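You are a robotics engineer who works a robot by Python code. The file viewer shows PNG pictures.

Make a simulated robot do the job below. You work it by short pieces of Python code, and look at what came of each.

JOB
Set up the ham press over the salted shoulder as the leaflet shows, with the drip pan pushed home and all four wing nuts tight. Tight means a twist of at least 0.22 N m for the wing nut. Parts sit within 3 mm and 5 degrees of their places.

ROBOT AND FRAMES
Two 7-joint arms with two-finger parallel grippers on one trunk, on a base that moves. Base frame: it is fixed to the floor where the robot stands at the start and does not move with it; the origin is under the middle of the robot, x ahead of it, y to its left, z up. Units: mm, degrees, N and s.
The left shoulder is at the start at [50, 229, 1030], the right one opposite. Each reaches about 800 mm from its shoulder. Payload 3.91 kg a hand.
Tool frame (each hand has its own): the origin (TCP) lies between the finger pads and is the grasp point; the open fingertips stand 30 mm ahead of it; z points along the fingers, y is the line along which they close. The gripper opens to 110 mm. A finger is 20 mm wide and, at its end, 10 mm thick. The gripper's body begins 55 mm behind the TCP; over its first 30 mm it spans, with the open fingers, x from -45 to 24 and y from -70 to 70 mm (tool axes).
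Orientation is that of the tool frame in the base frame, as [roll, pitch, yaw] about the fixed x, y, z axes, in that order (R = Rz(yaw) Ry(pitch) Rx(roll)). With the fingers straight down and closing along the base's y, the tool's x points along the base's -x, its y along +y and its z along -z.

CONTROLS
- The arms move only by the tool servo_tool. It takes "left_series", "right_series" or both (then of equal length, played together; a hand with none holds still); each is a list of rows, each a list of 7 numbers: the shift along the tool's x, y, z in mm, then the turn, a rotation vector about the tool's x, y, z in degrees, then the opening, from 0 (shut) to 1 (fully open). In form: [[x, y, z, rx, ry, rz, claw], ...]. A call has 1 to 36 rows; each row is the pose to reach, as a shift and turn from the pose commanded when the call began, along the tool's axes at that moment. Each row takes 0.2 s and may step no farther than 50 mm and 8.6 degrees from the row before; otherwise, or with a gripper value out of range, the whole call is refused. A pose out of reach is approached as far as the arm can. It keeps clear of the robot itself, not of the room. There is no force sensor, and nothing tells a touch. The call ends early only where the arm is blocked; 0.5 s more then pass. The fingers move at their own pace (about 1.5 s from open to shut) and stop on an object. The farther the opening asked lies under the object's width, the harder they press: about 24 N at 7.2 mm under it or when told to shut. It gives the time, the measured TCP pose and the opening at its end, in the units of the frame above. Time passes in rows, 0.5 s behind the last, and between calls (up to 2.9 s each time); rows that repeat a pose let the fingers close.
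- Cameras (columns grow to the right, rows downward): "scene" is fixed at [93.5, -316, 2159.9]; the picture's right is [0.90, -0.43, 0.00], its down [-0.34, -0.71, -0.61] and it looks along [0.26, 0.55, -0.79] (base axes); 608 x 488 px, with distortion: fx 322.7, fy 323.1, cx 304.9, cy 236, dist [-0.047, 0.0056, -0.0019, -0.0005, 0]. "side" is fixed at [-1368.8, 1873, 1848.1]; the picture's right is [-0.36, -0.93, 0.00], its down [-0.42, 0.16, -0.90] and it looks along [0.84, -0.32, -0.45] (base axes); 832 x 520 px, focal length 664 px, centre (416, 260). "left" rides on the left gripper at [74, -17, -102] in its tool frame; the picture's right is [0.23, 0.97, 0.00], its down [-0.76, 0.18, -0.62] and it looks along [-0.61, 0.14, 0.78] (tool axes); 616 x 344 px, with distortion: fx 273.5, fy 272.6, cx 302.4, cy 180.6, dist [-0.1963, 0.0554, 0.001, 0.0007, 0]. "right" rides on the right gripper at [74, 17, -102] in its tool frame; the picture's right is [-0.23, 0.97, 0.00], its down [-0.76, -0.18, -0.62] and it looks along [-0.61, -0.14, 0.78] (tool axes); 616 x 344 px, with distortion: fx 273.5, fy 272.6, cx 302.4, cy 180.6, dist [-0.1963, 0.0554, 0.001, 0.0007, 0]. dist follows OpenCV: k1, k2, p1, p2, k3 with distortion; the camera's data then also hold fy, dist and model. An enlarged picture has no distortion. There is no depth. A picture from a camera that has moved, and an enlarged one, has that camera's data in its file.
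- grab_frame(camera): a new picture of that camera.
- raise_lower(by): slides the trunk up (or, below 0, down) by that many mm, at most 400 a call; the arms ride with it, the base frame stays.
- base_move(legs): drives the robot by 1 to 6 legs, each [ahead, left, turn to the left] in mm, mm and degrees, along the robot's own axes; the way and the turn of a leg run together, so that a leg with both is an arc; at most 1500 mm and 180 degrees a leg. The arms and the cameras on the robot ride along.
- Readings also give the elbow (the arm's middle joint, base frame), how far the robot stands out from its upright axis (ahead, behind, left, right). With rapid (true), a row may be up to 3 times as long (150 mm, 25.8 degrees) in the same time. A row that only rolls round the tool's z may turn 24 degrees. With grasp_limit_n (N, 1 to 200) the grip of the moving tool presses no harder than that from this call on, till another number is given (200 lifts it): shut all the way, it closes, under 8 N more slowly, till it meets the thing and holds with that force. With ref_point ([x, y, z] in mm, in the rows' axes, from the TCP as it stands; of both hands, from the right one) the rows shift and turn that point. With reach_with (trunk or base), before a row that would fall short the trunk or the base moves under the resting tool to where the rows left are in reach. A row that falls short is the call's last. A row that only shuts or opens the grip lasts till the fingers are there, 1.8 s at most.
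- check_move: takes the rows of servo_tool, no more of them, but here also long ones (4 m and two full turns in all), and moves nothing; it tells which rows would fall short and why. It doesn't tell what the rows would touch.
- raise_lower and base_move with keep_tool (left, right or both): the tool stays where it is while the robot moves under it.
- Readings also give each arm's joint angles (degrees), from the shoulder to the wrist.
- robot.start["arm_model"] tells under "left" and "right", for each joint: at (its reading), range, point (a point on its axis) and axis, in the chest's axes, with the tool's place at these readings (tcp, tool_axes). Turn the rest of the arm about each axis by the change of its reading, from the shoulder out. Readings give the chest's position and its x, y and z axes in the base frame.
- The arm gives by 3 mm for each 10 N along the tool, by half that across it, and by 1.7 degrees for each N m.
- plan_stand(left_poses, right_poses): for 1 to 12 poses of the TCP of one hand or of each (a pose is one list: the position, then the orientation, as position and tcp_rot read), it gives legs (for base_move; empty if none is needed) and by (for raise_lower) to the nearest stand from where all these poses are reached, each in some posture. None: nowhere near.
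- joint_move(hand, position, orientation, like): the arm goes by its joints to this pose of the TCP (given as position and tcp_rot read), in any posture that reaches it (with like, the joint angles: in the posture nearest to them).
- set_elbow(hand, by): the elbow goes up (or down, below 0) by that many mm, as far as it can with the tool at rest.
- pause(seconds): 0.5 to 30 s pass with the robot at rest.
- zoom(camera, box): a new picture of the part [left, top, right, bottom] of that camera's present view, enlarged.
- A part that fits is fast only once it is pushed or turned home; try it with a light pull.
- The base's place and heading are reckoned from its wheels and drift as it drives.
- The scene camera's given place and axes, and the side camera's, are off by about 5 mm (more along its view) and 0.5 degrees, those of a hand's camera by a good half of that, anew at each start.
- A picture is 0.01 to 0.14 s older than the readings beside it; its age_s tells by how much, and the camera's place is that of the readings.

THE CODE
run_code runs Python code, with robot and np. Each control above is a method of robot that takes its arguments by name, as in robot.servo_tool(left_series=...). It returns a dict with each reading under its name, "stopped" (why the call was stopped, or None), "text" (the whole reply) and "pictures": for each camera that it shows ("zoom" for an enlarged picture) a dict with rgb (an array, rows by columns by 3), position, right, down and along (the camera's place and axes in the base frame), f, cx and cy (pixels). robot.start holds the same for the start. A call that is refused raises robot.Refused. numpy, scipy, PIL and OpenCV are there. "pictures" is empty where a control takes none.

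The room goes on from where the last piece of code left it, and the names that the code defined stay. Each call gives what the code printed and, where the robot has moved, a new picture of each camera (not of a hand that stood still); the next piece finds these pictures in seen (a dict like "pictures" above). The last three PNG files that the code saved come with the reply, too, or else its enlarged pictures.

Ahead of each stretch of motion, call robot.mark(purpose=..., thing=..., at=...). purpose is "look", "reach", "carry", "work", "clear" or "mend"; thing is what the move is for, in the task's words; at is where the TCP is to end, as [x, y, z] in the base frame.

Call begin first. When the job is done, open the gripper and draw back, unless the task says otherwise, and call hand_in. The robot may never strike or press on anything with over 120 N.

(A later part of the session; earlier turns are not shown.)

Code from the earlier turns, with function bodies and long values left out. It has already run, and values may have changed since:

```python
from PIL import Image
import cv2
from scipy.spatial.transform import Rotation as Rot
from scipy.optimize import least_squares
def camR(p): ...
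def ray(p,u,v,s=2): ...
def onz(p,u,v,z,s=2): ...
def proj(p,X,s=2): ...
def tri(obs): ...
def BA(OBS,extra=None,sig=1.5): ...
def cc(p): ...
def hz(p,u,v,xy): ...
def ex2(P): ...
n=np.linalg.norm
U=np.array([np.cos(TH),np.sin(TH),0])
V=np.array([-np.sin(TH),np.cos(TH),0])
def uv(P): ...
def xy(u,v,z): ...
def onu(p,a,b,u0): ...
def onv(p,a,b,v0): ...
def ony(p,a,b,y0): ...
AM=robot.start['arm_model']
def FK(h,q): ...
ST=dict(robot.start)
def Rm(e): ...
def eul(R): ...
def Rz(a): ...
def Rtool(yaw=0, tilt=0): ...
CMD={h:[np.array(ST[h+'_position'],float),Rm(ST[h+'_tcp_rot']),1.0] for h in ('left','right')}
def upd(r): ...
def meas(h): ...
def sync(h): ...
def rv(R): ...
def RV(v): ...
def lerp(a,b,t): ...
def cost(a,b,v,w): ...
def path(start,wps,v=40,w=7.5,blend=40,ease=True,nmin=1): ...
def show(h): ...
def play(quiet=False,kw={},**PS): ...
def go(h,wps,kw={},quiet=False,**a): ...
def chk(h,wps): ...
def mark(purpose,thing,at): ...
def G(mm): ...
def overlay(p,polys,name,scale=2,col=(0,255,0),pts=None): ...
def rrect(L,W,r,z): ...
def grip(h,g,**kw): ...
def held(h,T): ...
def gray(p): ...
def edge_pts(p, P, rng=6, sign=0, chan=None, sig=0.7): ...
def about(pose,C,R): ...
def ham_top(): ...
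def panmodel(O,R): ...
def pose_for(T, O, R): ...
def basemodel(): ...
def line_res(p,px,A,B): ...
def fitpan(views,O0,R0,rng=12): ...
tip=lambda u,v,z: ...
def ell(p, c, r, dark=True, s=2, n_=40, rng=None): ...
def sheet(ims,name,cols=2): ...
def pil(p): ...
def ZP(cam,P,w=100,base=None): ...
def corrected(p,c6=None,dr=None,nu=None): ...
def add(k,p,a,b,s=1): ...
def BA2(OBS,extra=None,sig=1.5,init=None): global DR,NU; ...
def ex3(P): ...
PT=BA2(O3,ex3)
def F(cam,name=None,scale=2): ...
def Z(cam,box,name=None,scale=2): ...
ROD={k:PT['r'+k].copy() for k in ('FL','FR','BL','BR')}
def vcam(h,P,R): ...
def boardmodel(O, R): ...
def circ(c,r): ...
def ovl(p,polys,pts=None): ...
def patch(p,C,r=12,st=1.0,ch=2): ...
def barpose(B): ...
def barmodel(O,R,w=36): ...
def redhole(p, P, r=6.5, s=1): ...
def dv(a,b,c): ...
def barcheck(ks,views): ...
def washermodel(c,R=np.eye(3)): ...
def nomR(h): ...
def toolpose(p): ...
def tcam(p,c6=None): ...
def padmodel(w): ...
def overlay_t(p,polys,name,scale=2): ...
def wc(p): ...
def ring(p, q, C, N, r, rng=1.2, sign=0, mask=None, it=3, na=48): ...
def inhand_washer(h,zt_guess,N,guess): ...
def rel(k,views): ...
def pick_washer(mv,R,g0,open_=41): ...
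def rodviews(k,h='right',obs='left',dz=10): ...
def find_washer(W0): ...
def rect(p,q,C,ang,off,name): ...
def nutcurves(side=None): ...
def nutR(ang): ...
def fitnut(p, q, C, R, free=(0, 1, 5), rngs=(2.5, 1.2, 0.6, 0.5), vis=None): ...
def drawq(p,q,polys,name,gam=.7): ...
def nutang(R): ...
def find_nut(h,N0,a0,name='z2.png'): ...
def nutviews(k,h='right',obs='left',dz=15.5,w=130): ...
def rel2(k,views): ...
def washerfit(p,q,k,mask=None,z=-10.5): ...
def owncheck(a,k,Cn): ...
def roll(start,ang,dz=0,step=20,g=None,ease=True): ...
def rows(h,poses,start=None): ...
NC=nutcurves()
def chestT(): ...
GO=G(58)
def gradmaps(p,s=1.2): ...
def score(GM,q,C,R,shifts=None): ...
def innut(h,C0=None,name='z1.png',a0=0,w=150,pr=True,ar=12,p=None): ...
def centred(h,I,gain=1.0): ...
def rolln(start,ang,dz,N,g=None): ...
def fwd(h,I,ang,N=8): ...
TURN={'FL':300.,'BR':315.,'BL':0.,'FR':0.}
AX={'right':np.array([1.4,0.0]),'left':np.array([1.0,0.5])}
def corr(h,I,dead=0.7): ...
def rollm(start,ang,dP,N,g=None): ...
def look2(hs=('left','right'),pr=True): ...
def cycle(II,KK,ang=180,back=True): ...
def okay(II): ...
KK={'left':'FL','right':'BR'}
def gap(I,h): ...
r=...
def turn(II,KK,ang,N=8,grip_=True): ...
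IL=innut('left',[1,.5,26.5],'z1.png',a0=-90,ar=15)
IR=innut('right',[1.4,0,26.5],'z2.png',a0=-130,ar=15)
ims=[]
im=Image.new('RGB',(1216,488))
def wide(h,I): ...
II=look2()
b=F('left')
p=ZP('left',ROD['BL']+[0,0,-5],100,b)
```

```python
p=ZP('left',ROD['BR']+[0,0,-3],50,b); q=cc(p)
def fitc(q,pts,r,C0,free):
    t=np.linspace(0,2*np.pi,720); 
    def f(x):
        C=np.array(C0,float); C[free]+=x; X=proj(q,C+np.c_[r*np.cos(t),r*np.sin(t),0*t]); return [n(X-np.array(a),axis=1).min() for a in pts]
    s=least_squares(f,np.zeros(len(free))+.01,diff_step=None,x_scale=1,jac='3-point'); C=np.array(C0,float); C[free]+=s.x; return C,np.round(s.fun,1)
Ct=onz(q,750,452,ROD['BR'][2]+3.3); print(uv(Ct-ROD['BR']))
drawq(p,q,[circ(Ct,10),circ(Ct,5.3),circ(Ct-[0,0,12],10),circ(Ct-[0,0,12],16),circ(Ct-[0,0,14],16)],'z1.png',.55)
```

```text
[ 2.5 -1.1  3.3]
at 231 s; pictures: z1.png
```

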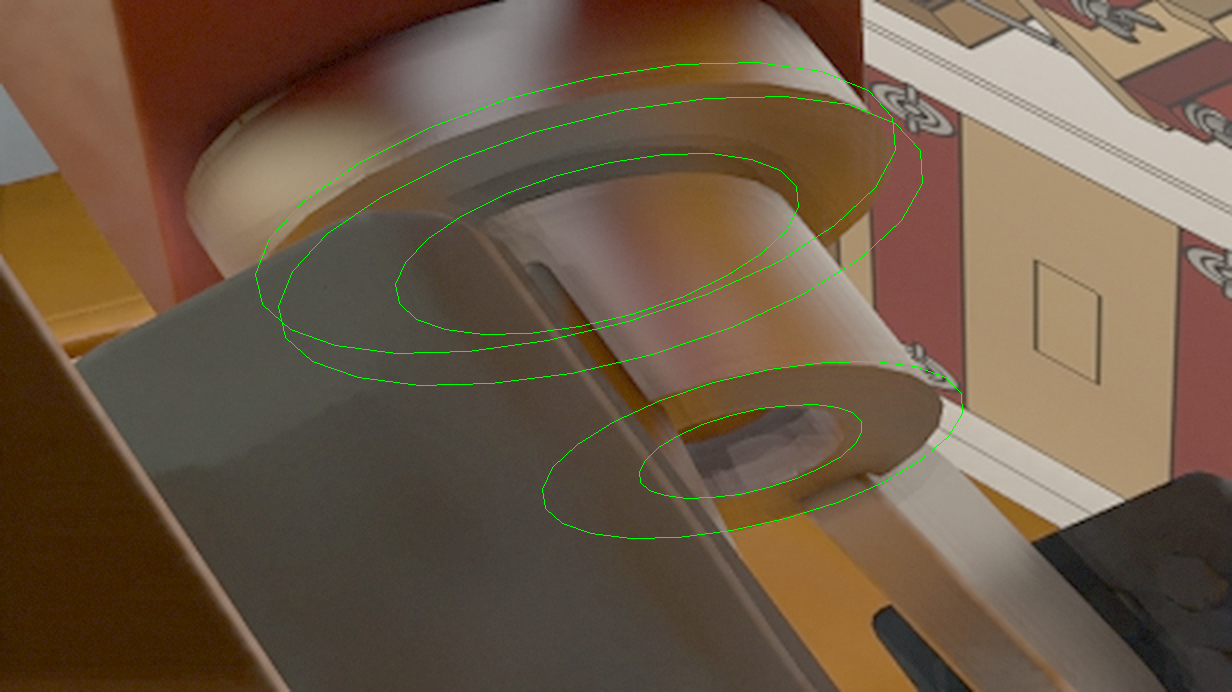

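```python
def lag(h):
    P,R=meas(h); return np.round(-rv(CMD[h][1].T@R),2).tolist()
PS={}
for h in KK:
    P=CMD[h][0]+corr(h,II[h]); R=CMD[h][1]; PS[h]=[[P,R,GO],[P,R,0.]]
play(quiet=True,**PS)
for h in KK: print(h,'gripped lag',lag(h),ST[h+'_grip_width'],ST[h+'_joint angles'][6])
FG={h:F(h) for h in KK}; I0=look2()
turn(II,KK,10,N=2,grip_=False)
FT={h:F(h) for h in KK}; II=look2()
```

```text
left gripped lag [-0.1, 0.2, 0.1] 47.0 -60.2
right gripped lag [-0.1, -0.1, -0.1] 47.2 19.1
left C [-0.1, -0.0, 26.7] yaw -0.2 sc 0.38 | right C [0.4, -0.1, 27.6] yaw 0.5 sc 0.36 t 232.1 j7 [-60.2, 19.1]
left FL turned 1807.3 lag [0.2, 0.1, 0.5] pos err [ 0.3 -1.2  2.9] grip 46.8 j7 -69.6
right BR turned 1809.6 lag [-0.1, -0.2, 0.3] pos err [-0.1  0.4  0.6] grip 46.7 j7 28.6
left C [0.7, -0.0, 26.3] yaw -9.5 sc 0.39 | right C [0.9, 0.0, 27.2] yaw -8.3 sc 0.35 t 232.9 j7 [-69.6, 28.6]
at 233 s; pictures: scene, right, left, side, z1.png, z2.png
```

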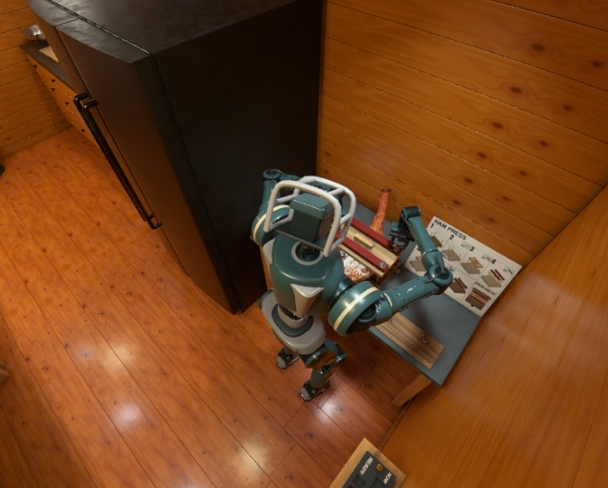

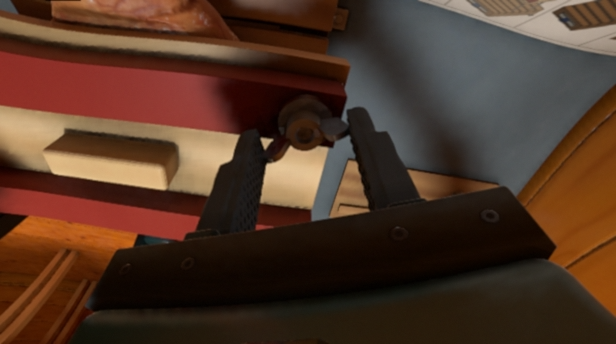

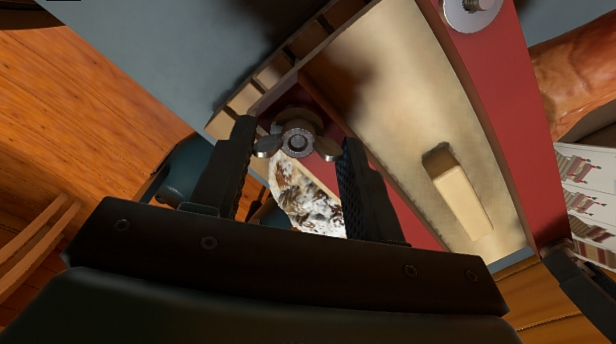

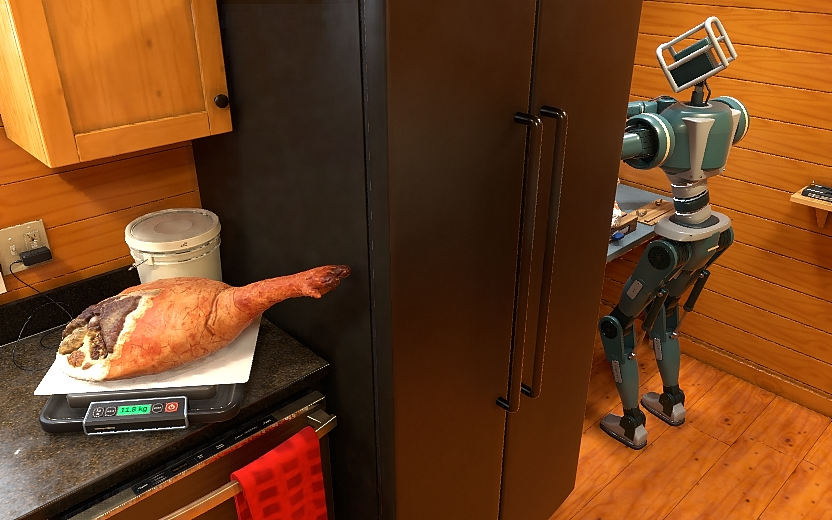

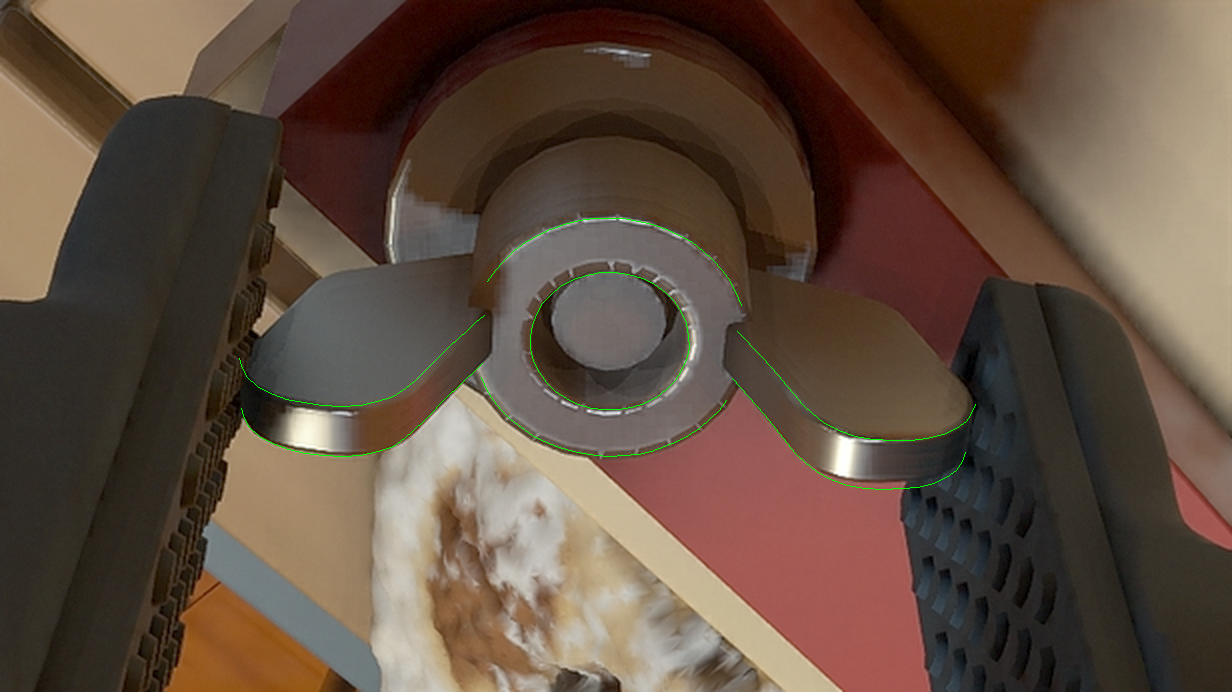

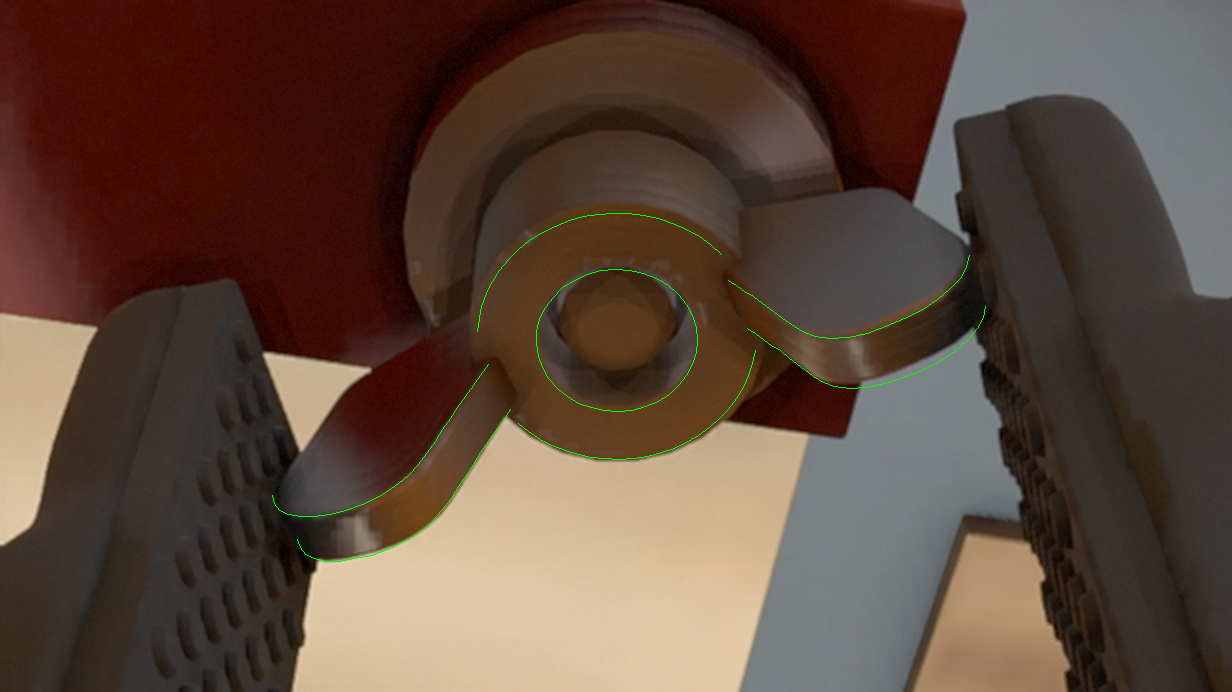

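```python
TURN['FL']-=10; TURN['BR']-=10
def depthpts(q,px):
    out=[]
    for a,b in px:
        o,d=ray(q,a,b,1); X=None
        for z,box in ((967,(750,910,-95,235)),(941,(740,920,-90,232)),(880,(660,1000,-30,170)),(790,(640,1000,-110,250)),(760,(600,1250,-540,480)),(0,(-1e9,1260,-558,650))):
            if d[2]<-1e-3:
                Y=o+d*(z-o[2])/d[2]; w=uv(Y)
                if box[0]<w[0]<box[1] and box[2]<w[1]<box[3]: X=Y;break
        out.append(o+d*700 if X is None else X)
    return np.array(out)
def handmask(h):
    m=np.full((344,616),255,np.uint8)
    poly={'right':[(195,240),(225,120),(275,85),(380,90),(440,185),(510,178),(565,245),(616,305),(616,344),(55,344),(80,245)],
          'left':[(155,205),(215,105),(270,90),(380,125),(425,238),(495,245),(530,344),(0,344),(0,300),(55,255),(95,188)]}[h]
    cv2.fillPoly(m,[np.array(poly,np.int32)],0); return cv2.erode(m,np.ones((9,9),np.uint8))
def relrot(h,p0,p1):
    g=[cv2.GaussianBlur(cv2.cvtColor(np.array(p['rgb']).astype('uint8'),cv2.COLOR_RGB2GRAY),(0,0),.8) for p in (p0,p1)]
    g[1]=np.clip(g[1]*(g[0].mean()/g[1].mean()),0,255).astype('uint8')
    a=cv2.goodFeaturesToTrack(g[0],300,.006,7,mask=handmask(h),blockSize=7)
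    b,s,_=cv2.calcOpticalFlowPyrLK(g[0],g[1],a,None,winSize=(15,15),maxLevel=2); a2,s2,_=cv2.calcOpticalFlowPyrLK(g[1],g[0],b,None,winSize=(15,15),maxLevel=2)
    ok=(s.ravel()>0)&(n((a2-a)[:,0],axis=1)<.15); a=a[ok,0]+.5; b=b[ok,0]+.5
    q=wc(p0); Pt,Rt=toolpose(p0); X=depthpts(q,a)
    def f(x):
        Rw=Rt@RV(x[3:])@Rt.T; Y=(X-Pt-Rt@x[:3])@Rw+Pt; return (proj(q,Y,1)-b).ravel()
    s=least_squares(f,np.zeros(6),loss='soft_l1',f_scale=.3); s=least_squares(f,s.x,loss='cauchy',f_scale=.15)
    print(h,'moved',np.round(s.x[:3],2).tolist(),'turned',np.round(s.x[3:],3).tolist(),'n',len(a),'res %.2f'%np.median(np.abs(s.fun))); return s.x
play(quiet=True,**{h:[CMD[h][:2]+[GO]] for h in KK})
FO={h:F(h) for h in KK}
for h in KK: print(h,'released lag',lag(h),ST[h+'_joint angles'][6]); relrot(h,FT[h],FO[h])
II=look2()
```

```text
left released lag [0.3, 0.1, 0.2] -70.0
left moved [-0.21, -1.2, 0.31] turned [0.002, -0.024, 0.494] n 191 res 0.14
right released lag [0.0, -0.1, -0.1] 29.2
right moved [-0.06, 0.27, 1.21] turned [0.056, -0.034, 0.696] n 96 res 0.18
left C [0.9, 1.3, 26.3] yaw -10.3 sc 0.39 | right C [1.1, 0.1, 26.0] yaw -8.9 sc 0.35 t 233.5 j7 [-70.0, 29.2]
at 234 s; pictures: scene, right, left, side, z1.png, z2.png
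```

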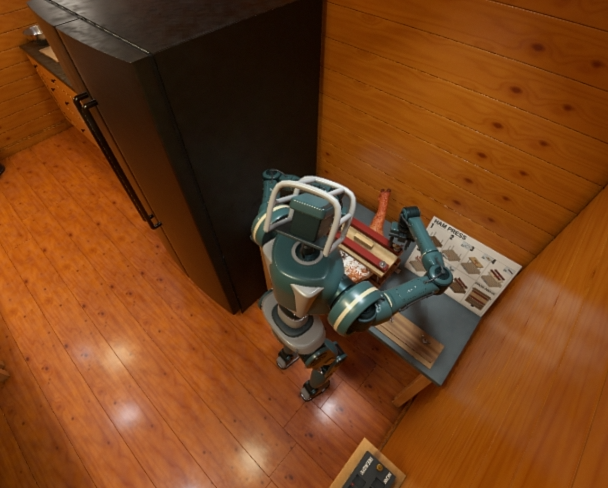

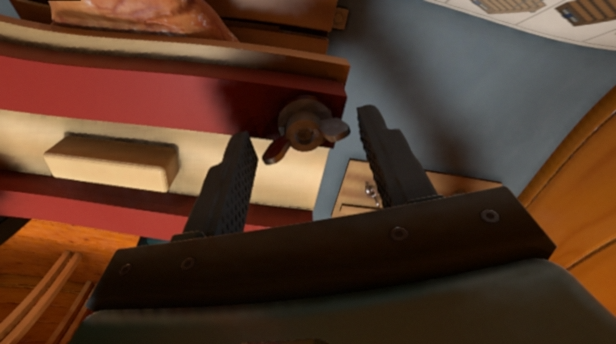

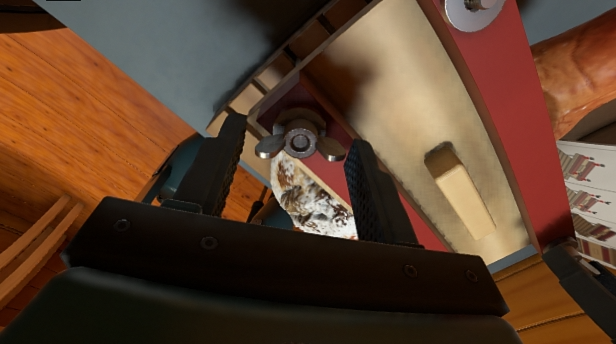

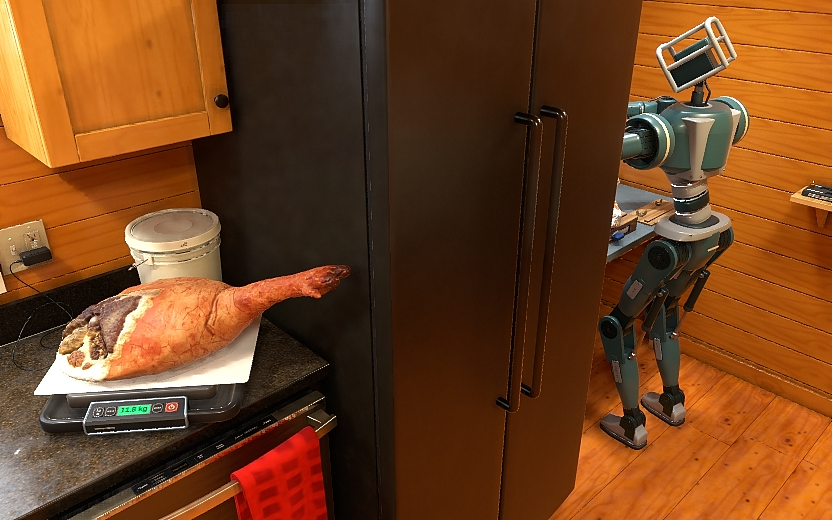

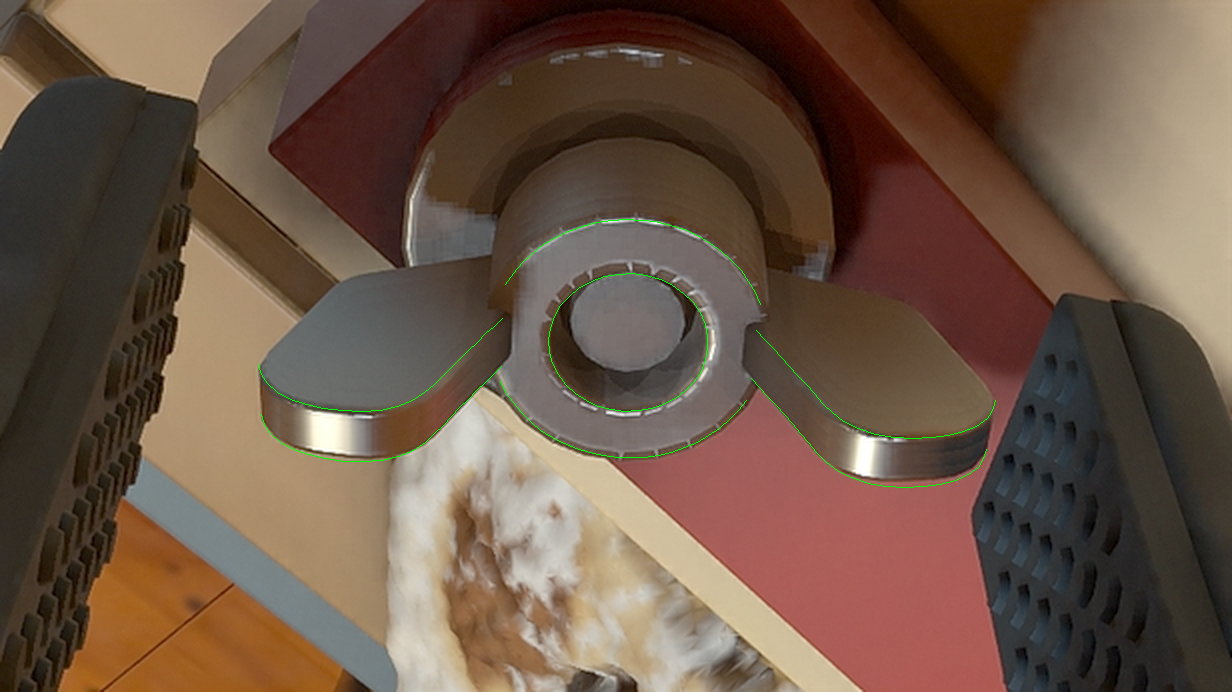

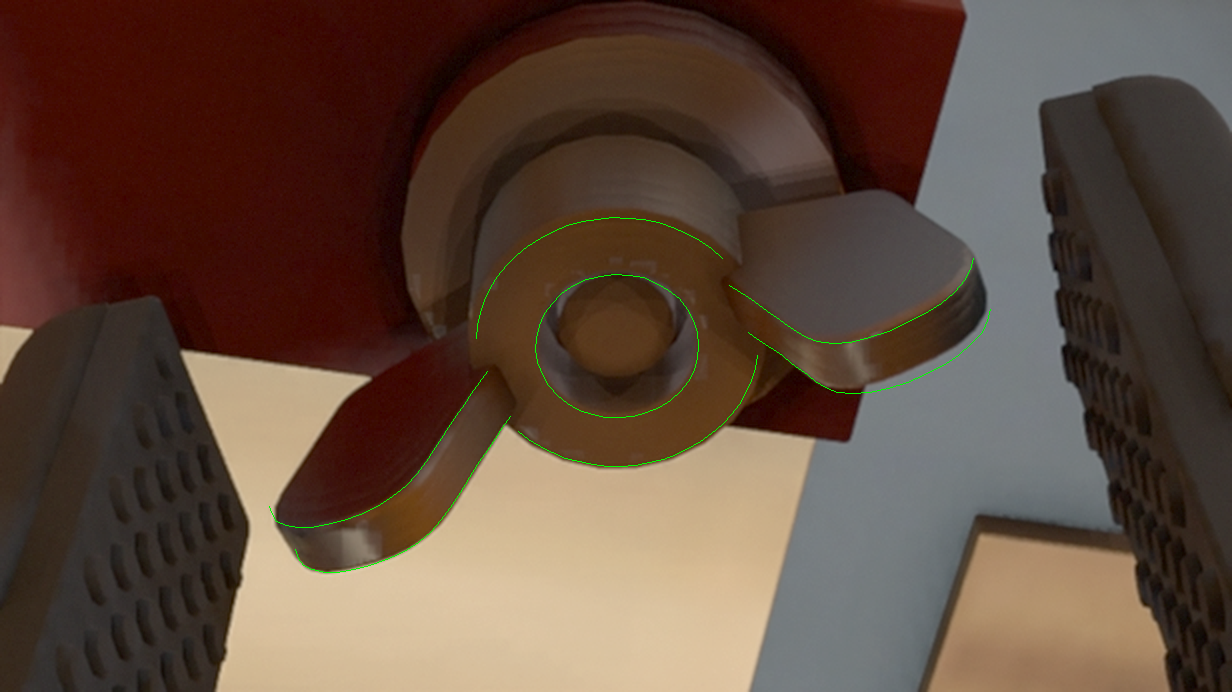

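```python
mark('work','first wing nut',CMD['left'][0])
h='left'; I=II[h]; y0=I['yaw']; a=y0-17
ps=rollm(CMD[h],a,corr(h,I),2); ps+=[ps[-1],ps[-1][:2]+[0.]]; ps+=[ps[-1]]; ps+=rollm(ps[-1],6,[0,0,0],2)
play(quiet=True,left=ps)
print('lag',lag(h),'grip',ST[h+'_grip_width'],ST[h+'_joint angles'][6])
FT1=F(h); J1=innut(h,[1,.5,26.5],'z1.png',a0=11)
play(quiet=True,left=[CMD[h][:2]+[GO]])
FO1=F(h); relrot(h,FT1,FO1); J2=innut(h,[1,.5,26.5],'z2.png',a0=11); print('lag',lag(h),'nut advanced by',J2['yaw']-11)
p=Z('scene',[400,205,530,320]); pil(p).resize((pil(p).width*2,pil(p).height*2),Image.LANCZOS).save('z3.png')
```

```text
lag [-0.2, 0.1, 1.27] grip 46.0 -47.7
left nut: 3dof [0.7, 0.0, 26.5] 4dof [1.6, -0.2, 25.0] yaw 16.1 res 0.086 | 6dof [1.6, -0.3, 24.9] [0.2, -0.9, 15.9] sc 0.36
left moved [0.78, 1.7, 0.01] turned [-0.047, 0.02, 0.779] n 215 res 0.23
left nut: 3dof [-0.0, -1.6, 26.5] 4dof [-0.1, -1.6, 26.7] yaw 15.4 res 0.061 | 6dof [0.3, -1.7, 25.8] [1.2, -1.3, 16.1] sc 0.39
lag [-0.1, 0.2, 0.47] nut advanced by 4.434388046635107
at 236 s; pictures: scene, left, side, z1.png, z2.png, z3.png
```

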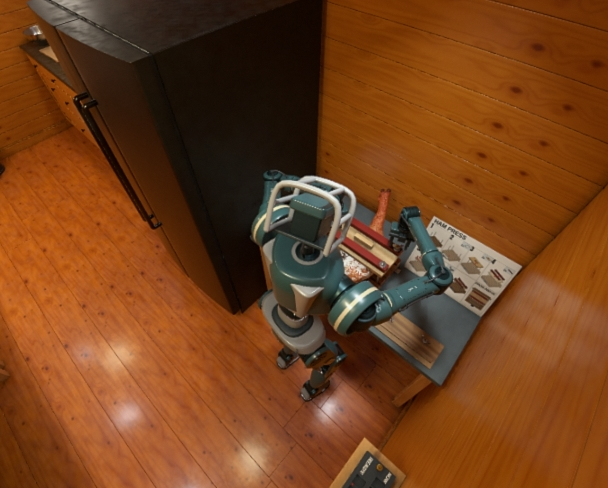

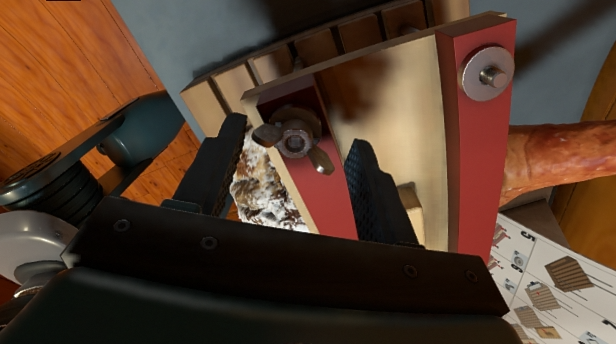

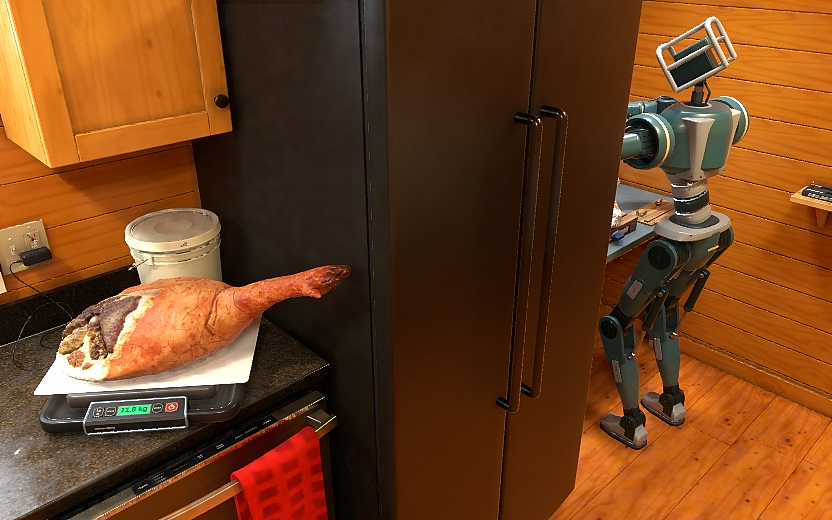

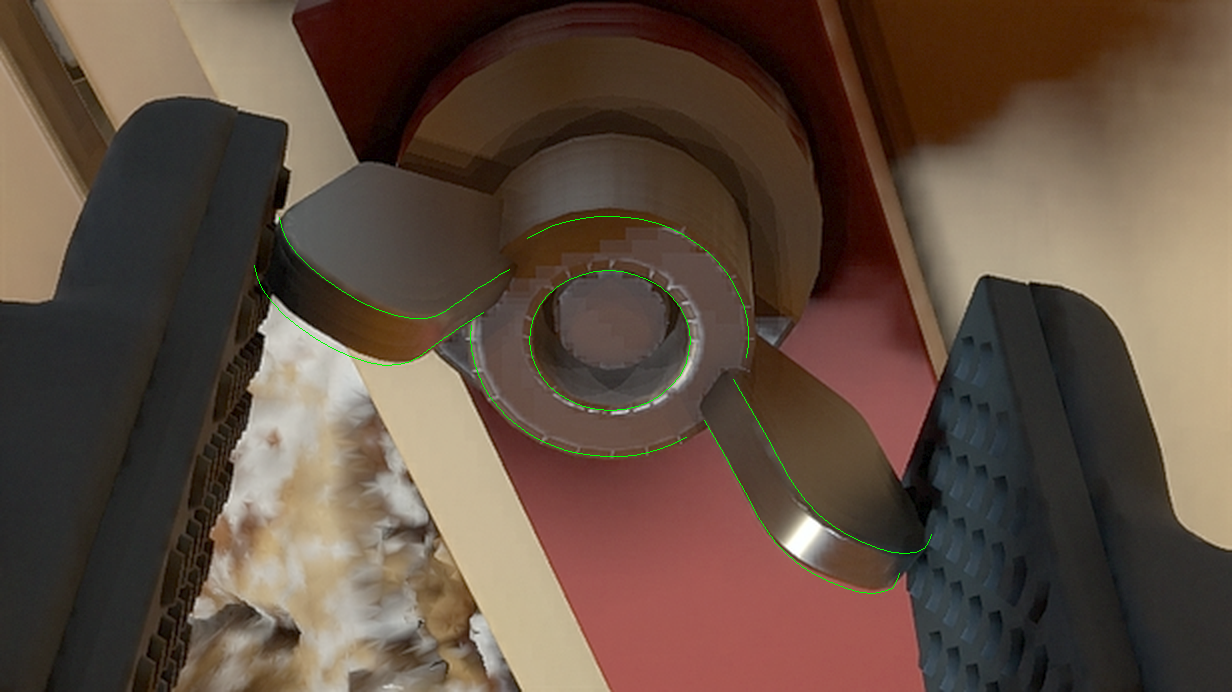

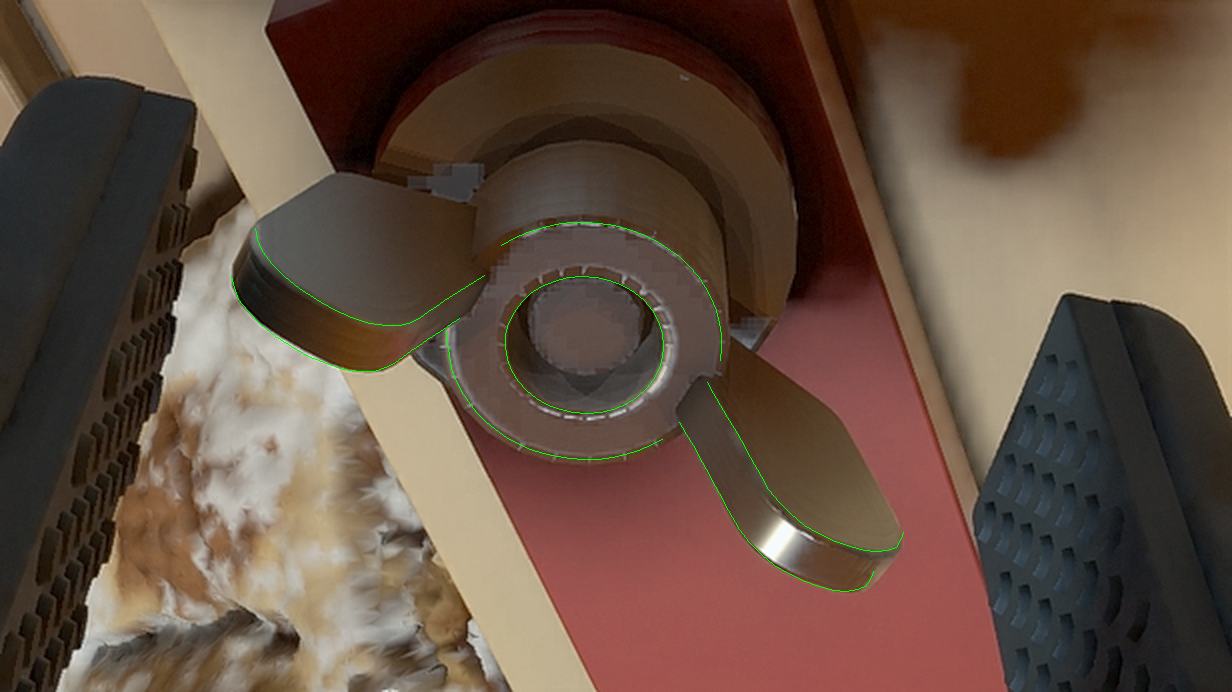

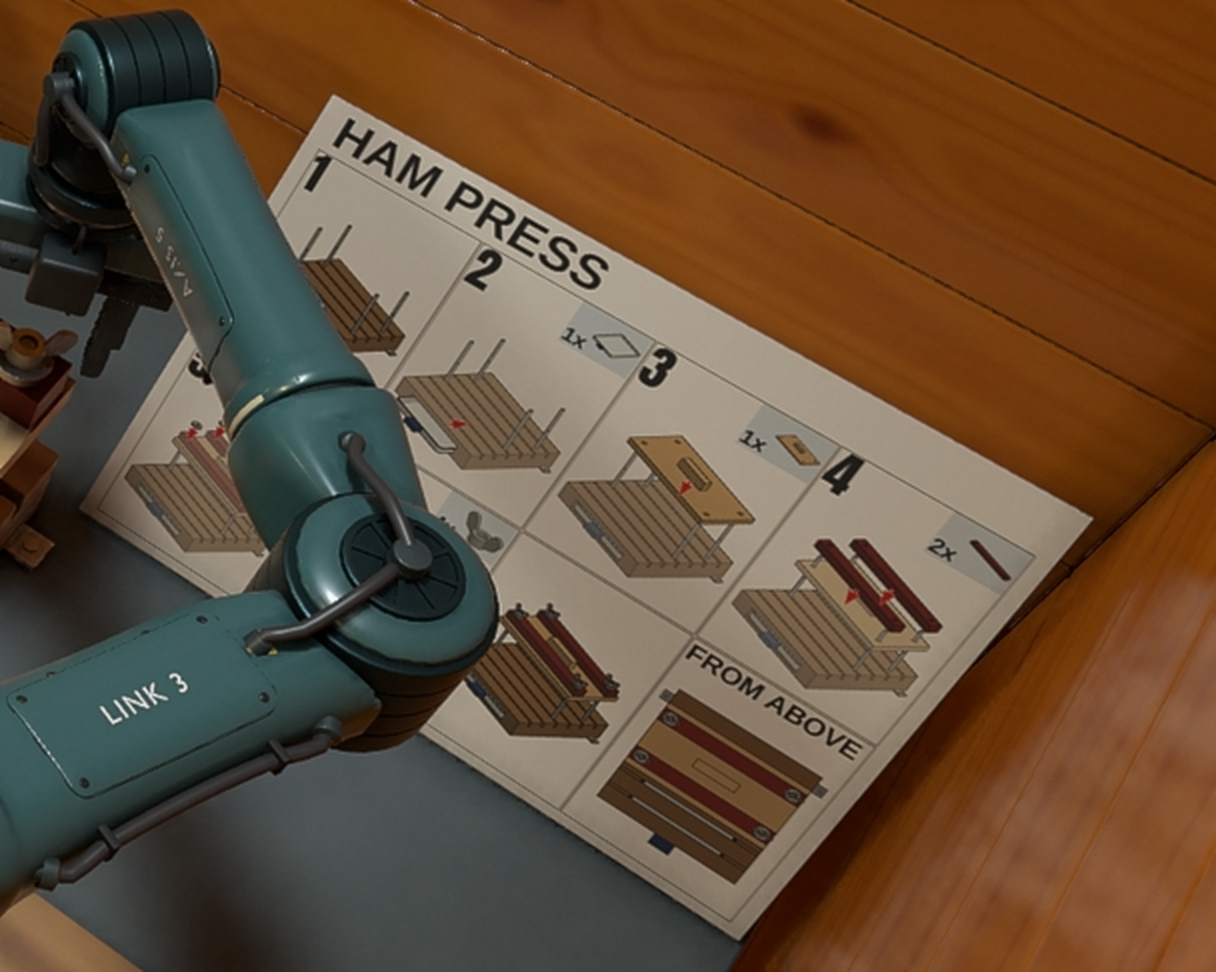

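```python
def yawof(R): return float(np.degrees(np.arctan2(-R[:,0]@V,-R[:,0]@U)))
print(yawof(CMD['left'][1]),yawof(CMD['right'][1]))
b=F('scene'); p=ZP('scene',PT['N2']+dv(0,-30,0),100,b); q=cc(p)
for k,a0 in (('N1',45),('N4',80)):
    C,R,res=fitnut(p,q,PT[k],nutR(a0),rngs=(2,1.5,1)); print(k,uv(C),nutang(R),res)
drawq(p,q,[PT[k]+c@nutR(a).T for c in NC for k,a in (('N1',45),('N4',80))],'z1.png')
N1=xy(681.8,-221,778.5); RN1=Rtool(-45,0); PhL=N1+[0,0,26.5+33]
PL0=CMD['left'][0].copy(); RL0=CMD['left'][1].copy(); g=G(60)
wpsL=[(PL0+[0,0,52],RL0,g),(xy(705,0,1060),Rtool(-85,0),g),(xy(684,-190,1000),Rtool(-52,0),g),(PhL+[0,0,50],RN1,g),(PhL,RN1,g)]
PR0=CMD['right'][0].copy(); RR0=CMD['right'][1].copy()
Ppark=xy(790,-400,950)
wpsR=[(PR0+[0,0,50],RR0,g),(xy(835,-290,1045),Rtool(-90,0),g),(Ppark,Rtool(-10,0),g)]
psL=path(CMD['left'],wpsL,v=30,w=7,blend=40); psR=path(CMD['right'],wpsR,v=42,w=8.3,blend=40); print(len(psL),len(psR))
N_=max(len(psL),len(psR)); pad=lambda p:p+[p[-1]]*(N_-len(p))
for i,(a,b_) in enumerate(zip(pad(psL),pad(psR))): print(i,uv(a[0]).round(),round(yawof(a[1])),uv(b_[0]).round(),round(yawof(b_[1])),round(n((a[0]-b_[0])[:2])))
ex=[[PhL-[0,0,33],RN1,g]]
print(robot.check_move(left_series=rows('left',pad(psL)+ex),right_series=rows('right',pad(psR)+[psR[-1]]))['text'])
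```

```text
-124.97017527680387 -157.6
N1 [ 680.4 -221.6  778.1] 45.65030621466652 0.09102199096909963
N4 [ 694.8 -392.3  778.2] 80.49529029641202 0.11546113584190078
23 21
0 [ 774.  213. 1028.] -125 [ 888.  -72. 1036.] -158 308
1 [ 772.  208. 1055.] -124 [ 884.  -90. 1061.] -152 318
2 [ 764.  182. 1064.] -119 [ 877. -115. 1062.] -144 318
3 [ 755.  155. 1064.] -114 [ 871. -141. 1059.] -136 317
4 [ 746.  127. 1063.] -109 [ 865. -166. 1057.] -129 316
5 [ 737.   99. 1062.] -104 [ 859. -191. 1054.] -121 315
6 [ 728.   72. 1062.] -98 [ 853. -217. 1052.] -113 314
7 [ 719.   44. 1061.] -93 [ 847. -242. 1050.] -105 314
8 [ 711.   17. 1060.] -88 [ 841. -266. 1046.] -97 311
9 [ 705.  -11. 1055.] -83 [ 835. -285. 1041.] -89 303
10 [ 701.  -39. 1048.] -78 [ 830. -300. 1033.] -81 291
11 [ 698.  -66. 1039.] -73 [ 826. -313. 1025.] -73 278
12 [ 695.  -94. 1030.] -69 [ 821. -324. 1016.] -65 262
13 [ 692. -121. 1022.] -64 [ 817. -335. 1006.] -57 247
14 [ 689. -149. 1013.] -59 [ 812. -346.  997.] -50 232
15 [ 686. -175. 1001.] -55 [ 808. -357.  988.] -42 219
16 [ 684. -194.  979.] -51 [ 803. -367.  978.] -34 211
17 [ 683. -203.  952.] -49 [ 799. -378.  969.] -26 210
18 [ 683. -211.  924.] -47 [ 794. -389.  959.] -18 210
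19 [ 682. -218.  896.] -46 [ 791. -397.  953.] -12 210
20 [ 682. -221.  867.] -45 [ 790. -400.  950.] -10 209
21 [ 682. -221.  847.] -45 [ 790. -400.  950.] -10 209
22 [ 682. -221.  838.] -45 [ 790. -400.  950.] -10 209
left hand would fall short: row 18, 19, 20, 21, 22, 23, 24 (row 18: joint 2 at its end (1 is at the shoulder); short by 9.0 mm and 0.0 degrees; no clear posture reaches the last pose from here; it does with the base 0.0 mm ahead and -100.0 to the left; it does with the tool turned by [-14.0, -6.0, 0.0] degrees about the base axes; with reach_with the robot looks for a place from which the rows are in reach)
at 236 s; pictures: scene, side, z1.png
```

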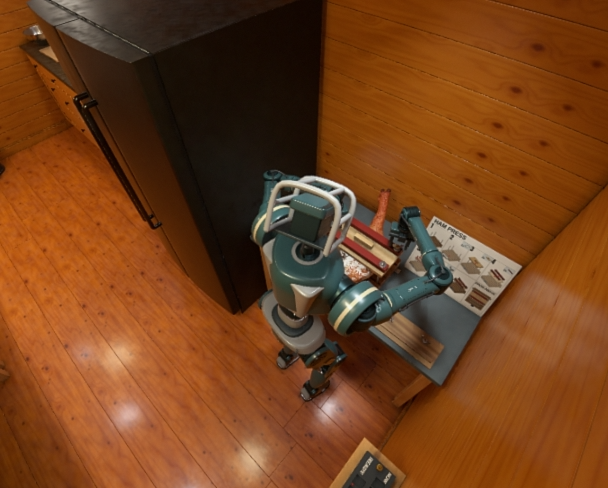

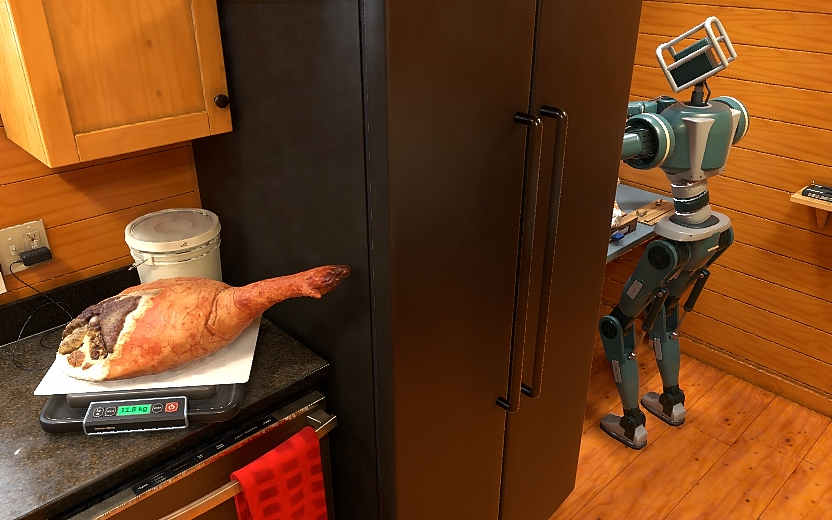

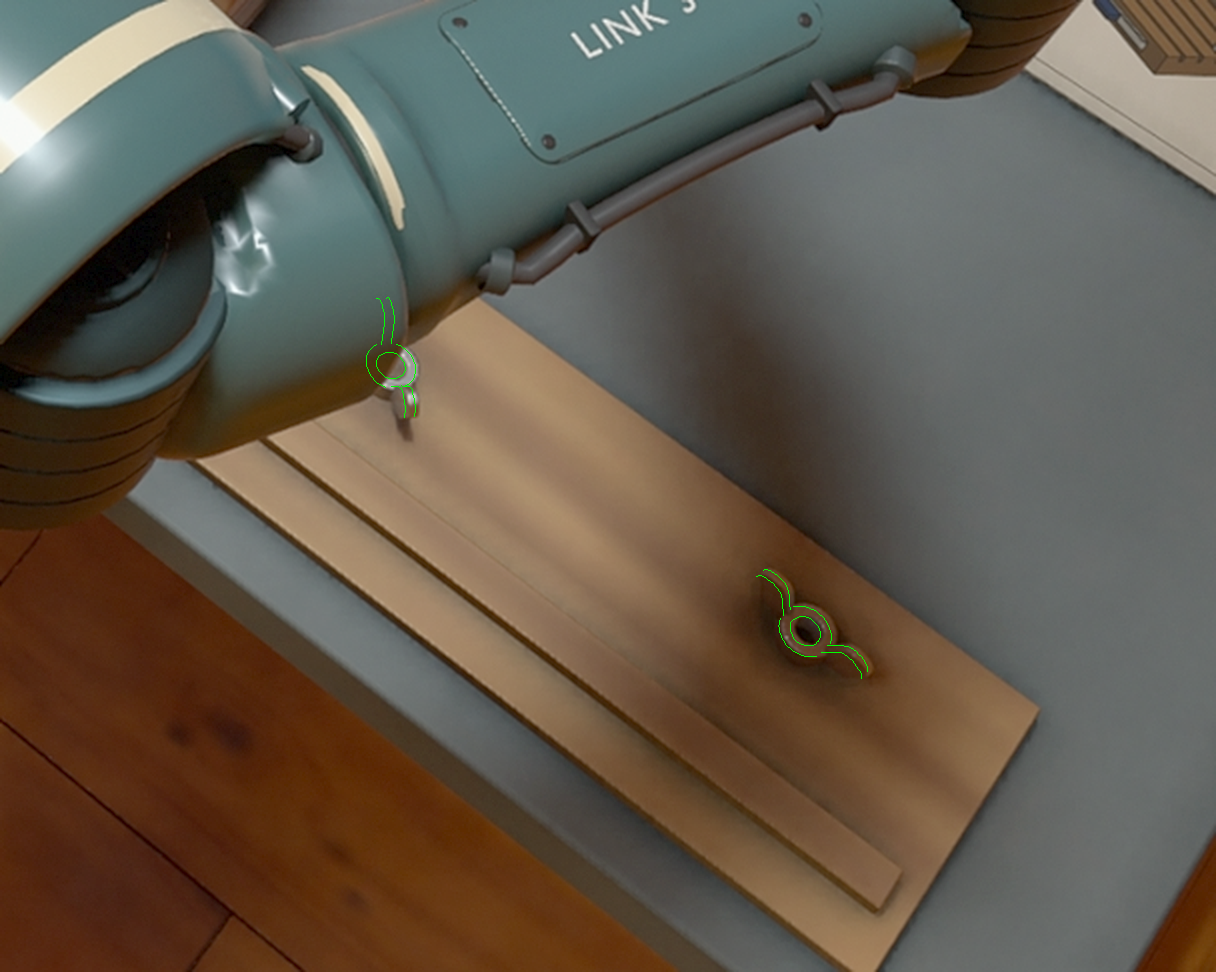

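```python
def pose6(P,R): return [float(x) for x in P]+[float(x) for x in Rot.from_matrix(R).as_euler('xyz',degrees=True)]
LP=[pose6(N1+[0,0,26.5],RN1),pose6(N1+[0,0,120],RN1),pose6(ROD['BL']+[0,0,35],Rtool(0,0))]
N4=xy(695.5,-391,778.5); RP=[pose6(N4+[0,0,26.5],Rtool(-10,0)),pose6(ROD['FR']+[0,0,35],Rtool(0,0))]
print(robot.plan_stand(left_poses=LP,right_poses=RP)['text'])
def IK(h,P,R,q0,dhead=0,dz=0,dxy=(0,0,0),wq=.02):
    A=Rz(dhead)@np.array(ST['chest axes']).T; c=np.array(ST['chest position'])+[0,0,dz]+np.array(dxy); lo,hi=np.array(AM[h]['range']).T; q0=np.array(q0,float)
    def f(q):
        p,r,_=FK(h,q); return np.r_[A@p+c-P,rv((A@r).T@R)*3,(q-q0)[:6]*wq]
    s=least_squares(f,np.clip(q0,lo+1.1,hi-1.1),bounds=(lo+1,hi-1)); p,r,pts=FK(h,s.x); W=pts@A.T+c
    return s.x,n(s.fun[:6]),W
for dh in (0,-8,-12,-16,-20):
    for h,P,R,q0 in (('left',N1+[0,0,26.5],RN1,[60,-10,-70,50,100,-70,40]),('left',N1+[0,0,200],RN1,[70,-10,-70,50,100,-70,40]),('left',ROD['BL']+[0,0,35],Rtool(0,0),ST['left_joint angles']),('right',N4+[0,0,26.5],Rtool(-10,0),[63,72,-106,105,-110,55,-140]),('right',ROD['FR']+[0,0,35],Rtool(0,0),[88,29,-97,109,-94,82,-110])):
        q_,e_,W=IK(h,P,R,q0,dh); print(dh,h,np.round(q_),round(e_,1),'elbow',uv(W[3]).round(),'sh',uv(W[1]).round())
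```

```text
legs: [[0.0, -150.0, 0.0]]
by: 0.0
0 left [ 50. -22. -90.  56.  50. -76.  45.] 26.1 elbow [ 662.  112. 1052.] sh [ 472.  279. 1233.]
0 left [ 77. -22. -90.  69.  77. -86.  56.] 17.3 elbow [ 721.  103. 1171.] sh [ 472.  279. 1233.]
0 left [ 71.  47. -70. 100.  79. -99.  59.] 0.0 elbow [ 718.  458. 1168.] sh [ 472.  279. 1233.]
0 right [  65.   69. -103.   96. -105.   54. -146.] 0.0 elbow [ 467. -470. 1174.] sh [ 400. -173. 1233.]
0 right [  91.   29.  -95.  109.  -91.   85. -109.] 0.0 elbow [ 657. -348. 1235.] sh [ 400. -173. 1233.]
-8 left [ 57. -22. -97.  50.  62. -76.  49.] 0.1 elbow [ 685.   68. 1078.] sh [ 502.  265. 1233.]
-8 left [ 82. -18. -94.  70.  83. -86.  60.] 0.0 elbow [ 742.   73. 1191.] sh [ 502.  265. 1233.]
-8 left [ 68.  61. -67. 108.  81. -97.  62.] 0.0 elbow [ 731.  467. 1178.] sh [ 502.  265. 1233.]
-8 right [  66.   58. -102.   90. -104.   59. -150.] 0.0 elbow [ 452. -461. 1156.] sh [ 367. -173. 1233.]
-8 right [  90.   18.  -95.  102.  -91.   85. -114.] 0.0 elbow [ 631. -336. 1233.] sh [ 367. -173. 1233.]
-12 left [  62.  -17. -103.   55.   69.  -72.   55.] 0.0 elbow [ 713.   62. 1093.] sh [ 516.  257. 1233.]
-12 left [ 82. -13. -94.  74.  83. -86.  64.] 0.0 elbow [ 760.   69. 1191.] sh [ 516.  257. 1233.]
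-12 left [ 67.  67. -67. 112.  83. -95.  63.] 0.0 elbow [ 736.  471. 1187.] sh [ 516.  257. 1233.]
-12 right [  67.   52. -101.   86. -104.   60. -151.] 0.0 elbow [ 445. -454. 1148.] sh [ 351. -171. 1233.]
-12 right [  90.   13.  -94.   98.  -90.   86. -117.] 0.0 elbow [ 618. -329. 1232.] sh [ 351. -171. 1233.]
-16 left [  63.  -12. -102.   61.   69.  -72.   59.] 0.0 elbow [ 732.   59. 1092.] sh [ 529.  247. 1233.]
-16 left [ 82.  -8. -93.  79.  83. -86.  67.] 0.0 elbow [ 776.   64. 1190.] sh [ 529.  247. 1233.]
-16 left [ 66.  75. -67. 115.  84. -92.  64.] 0.0 elbow [ 739.  474. 1199.] sh [ 529.  247. 1233.]
-16 right [  68.   46. -101.   82. -103.   62. -154.] 0.0 elbow [ 439. -446. 1141.] sh [ 335. -168. 1233.]
-16 right [  90.    8.  -94.   94.  -90.   86. -120.] 0.0 elbow [ 605. -321. 1231.] sh [ 335. -168. 1233.]
-20 left [  63.   -7. -101.   66.   68.  -73.   63.] 0.0 elbow [ 751.   55. 1092.] sh [ 542.  237. 1233.]
-20 left [ 82.  -3. -93.  83.  82. -87.  70.] 0.0 elbow [ 792.   58. 1189.] sh [ 542.  237. 1233.]
-20 left [ 66.  82. -68. 118.  86. -89.  64.] 0.0 elbow [ 741.  475. 1215.] sh [ 542.  237. 1233.]
-20 right [  68.   40. -100.   78. -103.   63. -156.] 0.0 elbow [ 433. -435. 1135.] sh [ 319. -163. 1233.]
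-20 right [  90.    3.  -94.   89.  -90.   86. -123.] 0.0 elbow [ 592. -312. 1230.] sh [ 319. -163. 1233.]
at 236 s; pictures: scene, side
```

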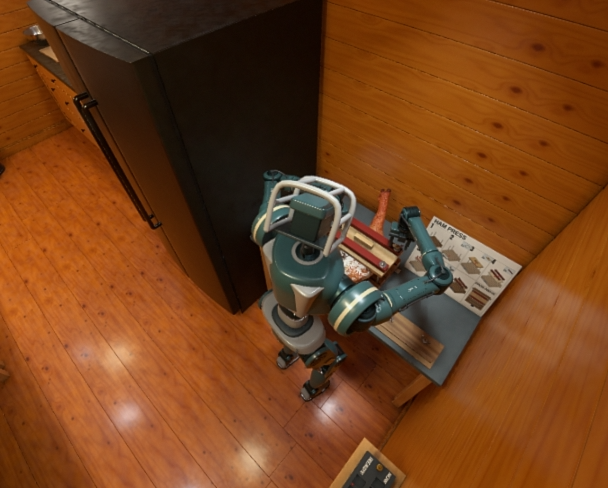

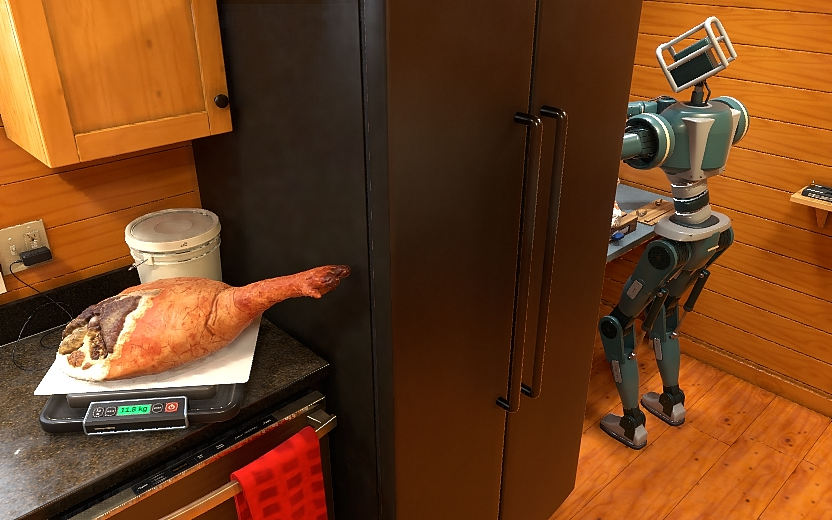

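```python
g=G(60)
mark('clear','first and second wing nuts',CMD['left'][0]+[0,0,58])
play(quiet=True,**{h:path(CMD[h],[(CMD[h][0]+[0,0,58],CMD[h][1],g)],v=30) for h in ('left','right')})
def grabreg():
    out={}
    for h,k in KK.items():
        b=F(h); out[h]=b
    return out
B0=grabreg(); ST0=dict(ST); sc0=F('scene')
mark('reach','third wing nut',N1+[0,0,26.5])
r=upd(robot.base_move(legs=[[0,0,-14]])); print(r['text'])
x0,y0,h0=ST0['robot x, y, heading']; x1,y1,h1=ST['robot x, y, heading']
for h in CMD:
    P,R,g_=CMD[h]; CMD[h]=[np.array([x1,y1,0])+Rz(h1-h0)@(P-np.array([x0,y0,0])),Rz(h1-h0)@R,g_]; show(h)
```

```text
clock: 240.2
left_position: [643.3, 481.3, 1072.0]
left_tcp_rot: [-179.7, 0.1, 76.0]
left_grip_width: 59.8
left_joint angles: [73.4, 55.8, -64.9, 126.6, 89.4, -104.5, -46.9]
left_elbow: [469.1, 715.4, 1187.3]
right_position: [852.0, 250.8, 1071.1]
right_tcp_rot: [-179.8, -0.1, 43.0]
right_grip_width: 59.7
right_joint angles: [90.2, 17.8, -84.9, 78.3, -90.8, 94.8, 29.2]
right_elbow: [742.1, -27.6, 1235.9]
trunk travel left (down, up): [-453.0, 50.0]
robot x, y, heading: [333.0, 201.9, 11.9]
stands out: [612.0, 295.0, 541.0, 368.0]
chest position: [335.7, 201.5, 1233.0]
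chest axes: [[0.9797, 0.2005, 0.0], [-0.2005, 0.9797, 0.0], [0.0, 0.0, 1.0]]
stopped in leg 1: the robot was blocked (the scanner: something stands in the base's way); the commanded pose is now the measured one
left uv [ 776.8  205.3 1072. ] err [ 2.2 -3.8  0.7] rot err [-0.02, 0.32, -0.03] grip 59.8 q [  73.4   55.8  -64.9  126.6   89.4 -104.5  -46.9] elbow [ 702.9  487.6 1187.3] chest z 1233.0 t 240.2
right uv [ 883.9  -86.6 1071.1] err [ 0.1 -8.2 -2.7] rot err [0.21, 0.06, -0.4] grip 59.7 q [ 90.2  17.8 -84.9  78.3 -90.8  94.8  29.2] elbow [ 677.7 -303.6 1235.9] chest z 1233.0 t 240.2
at 240 s; pictures: scene, right, left, side
```

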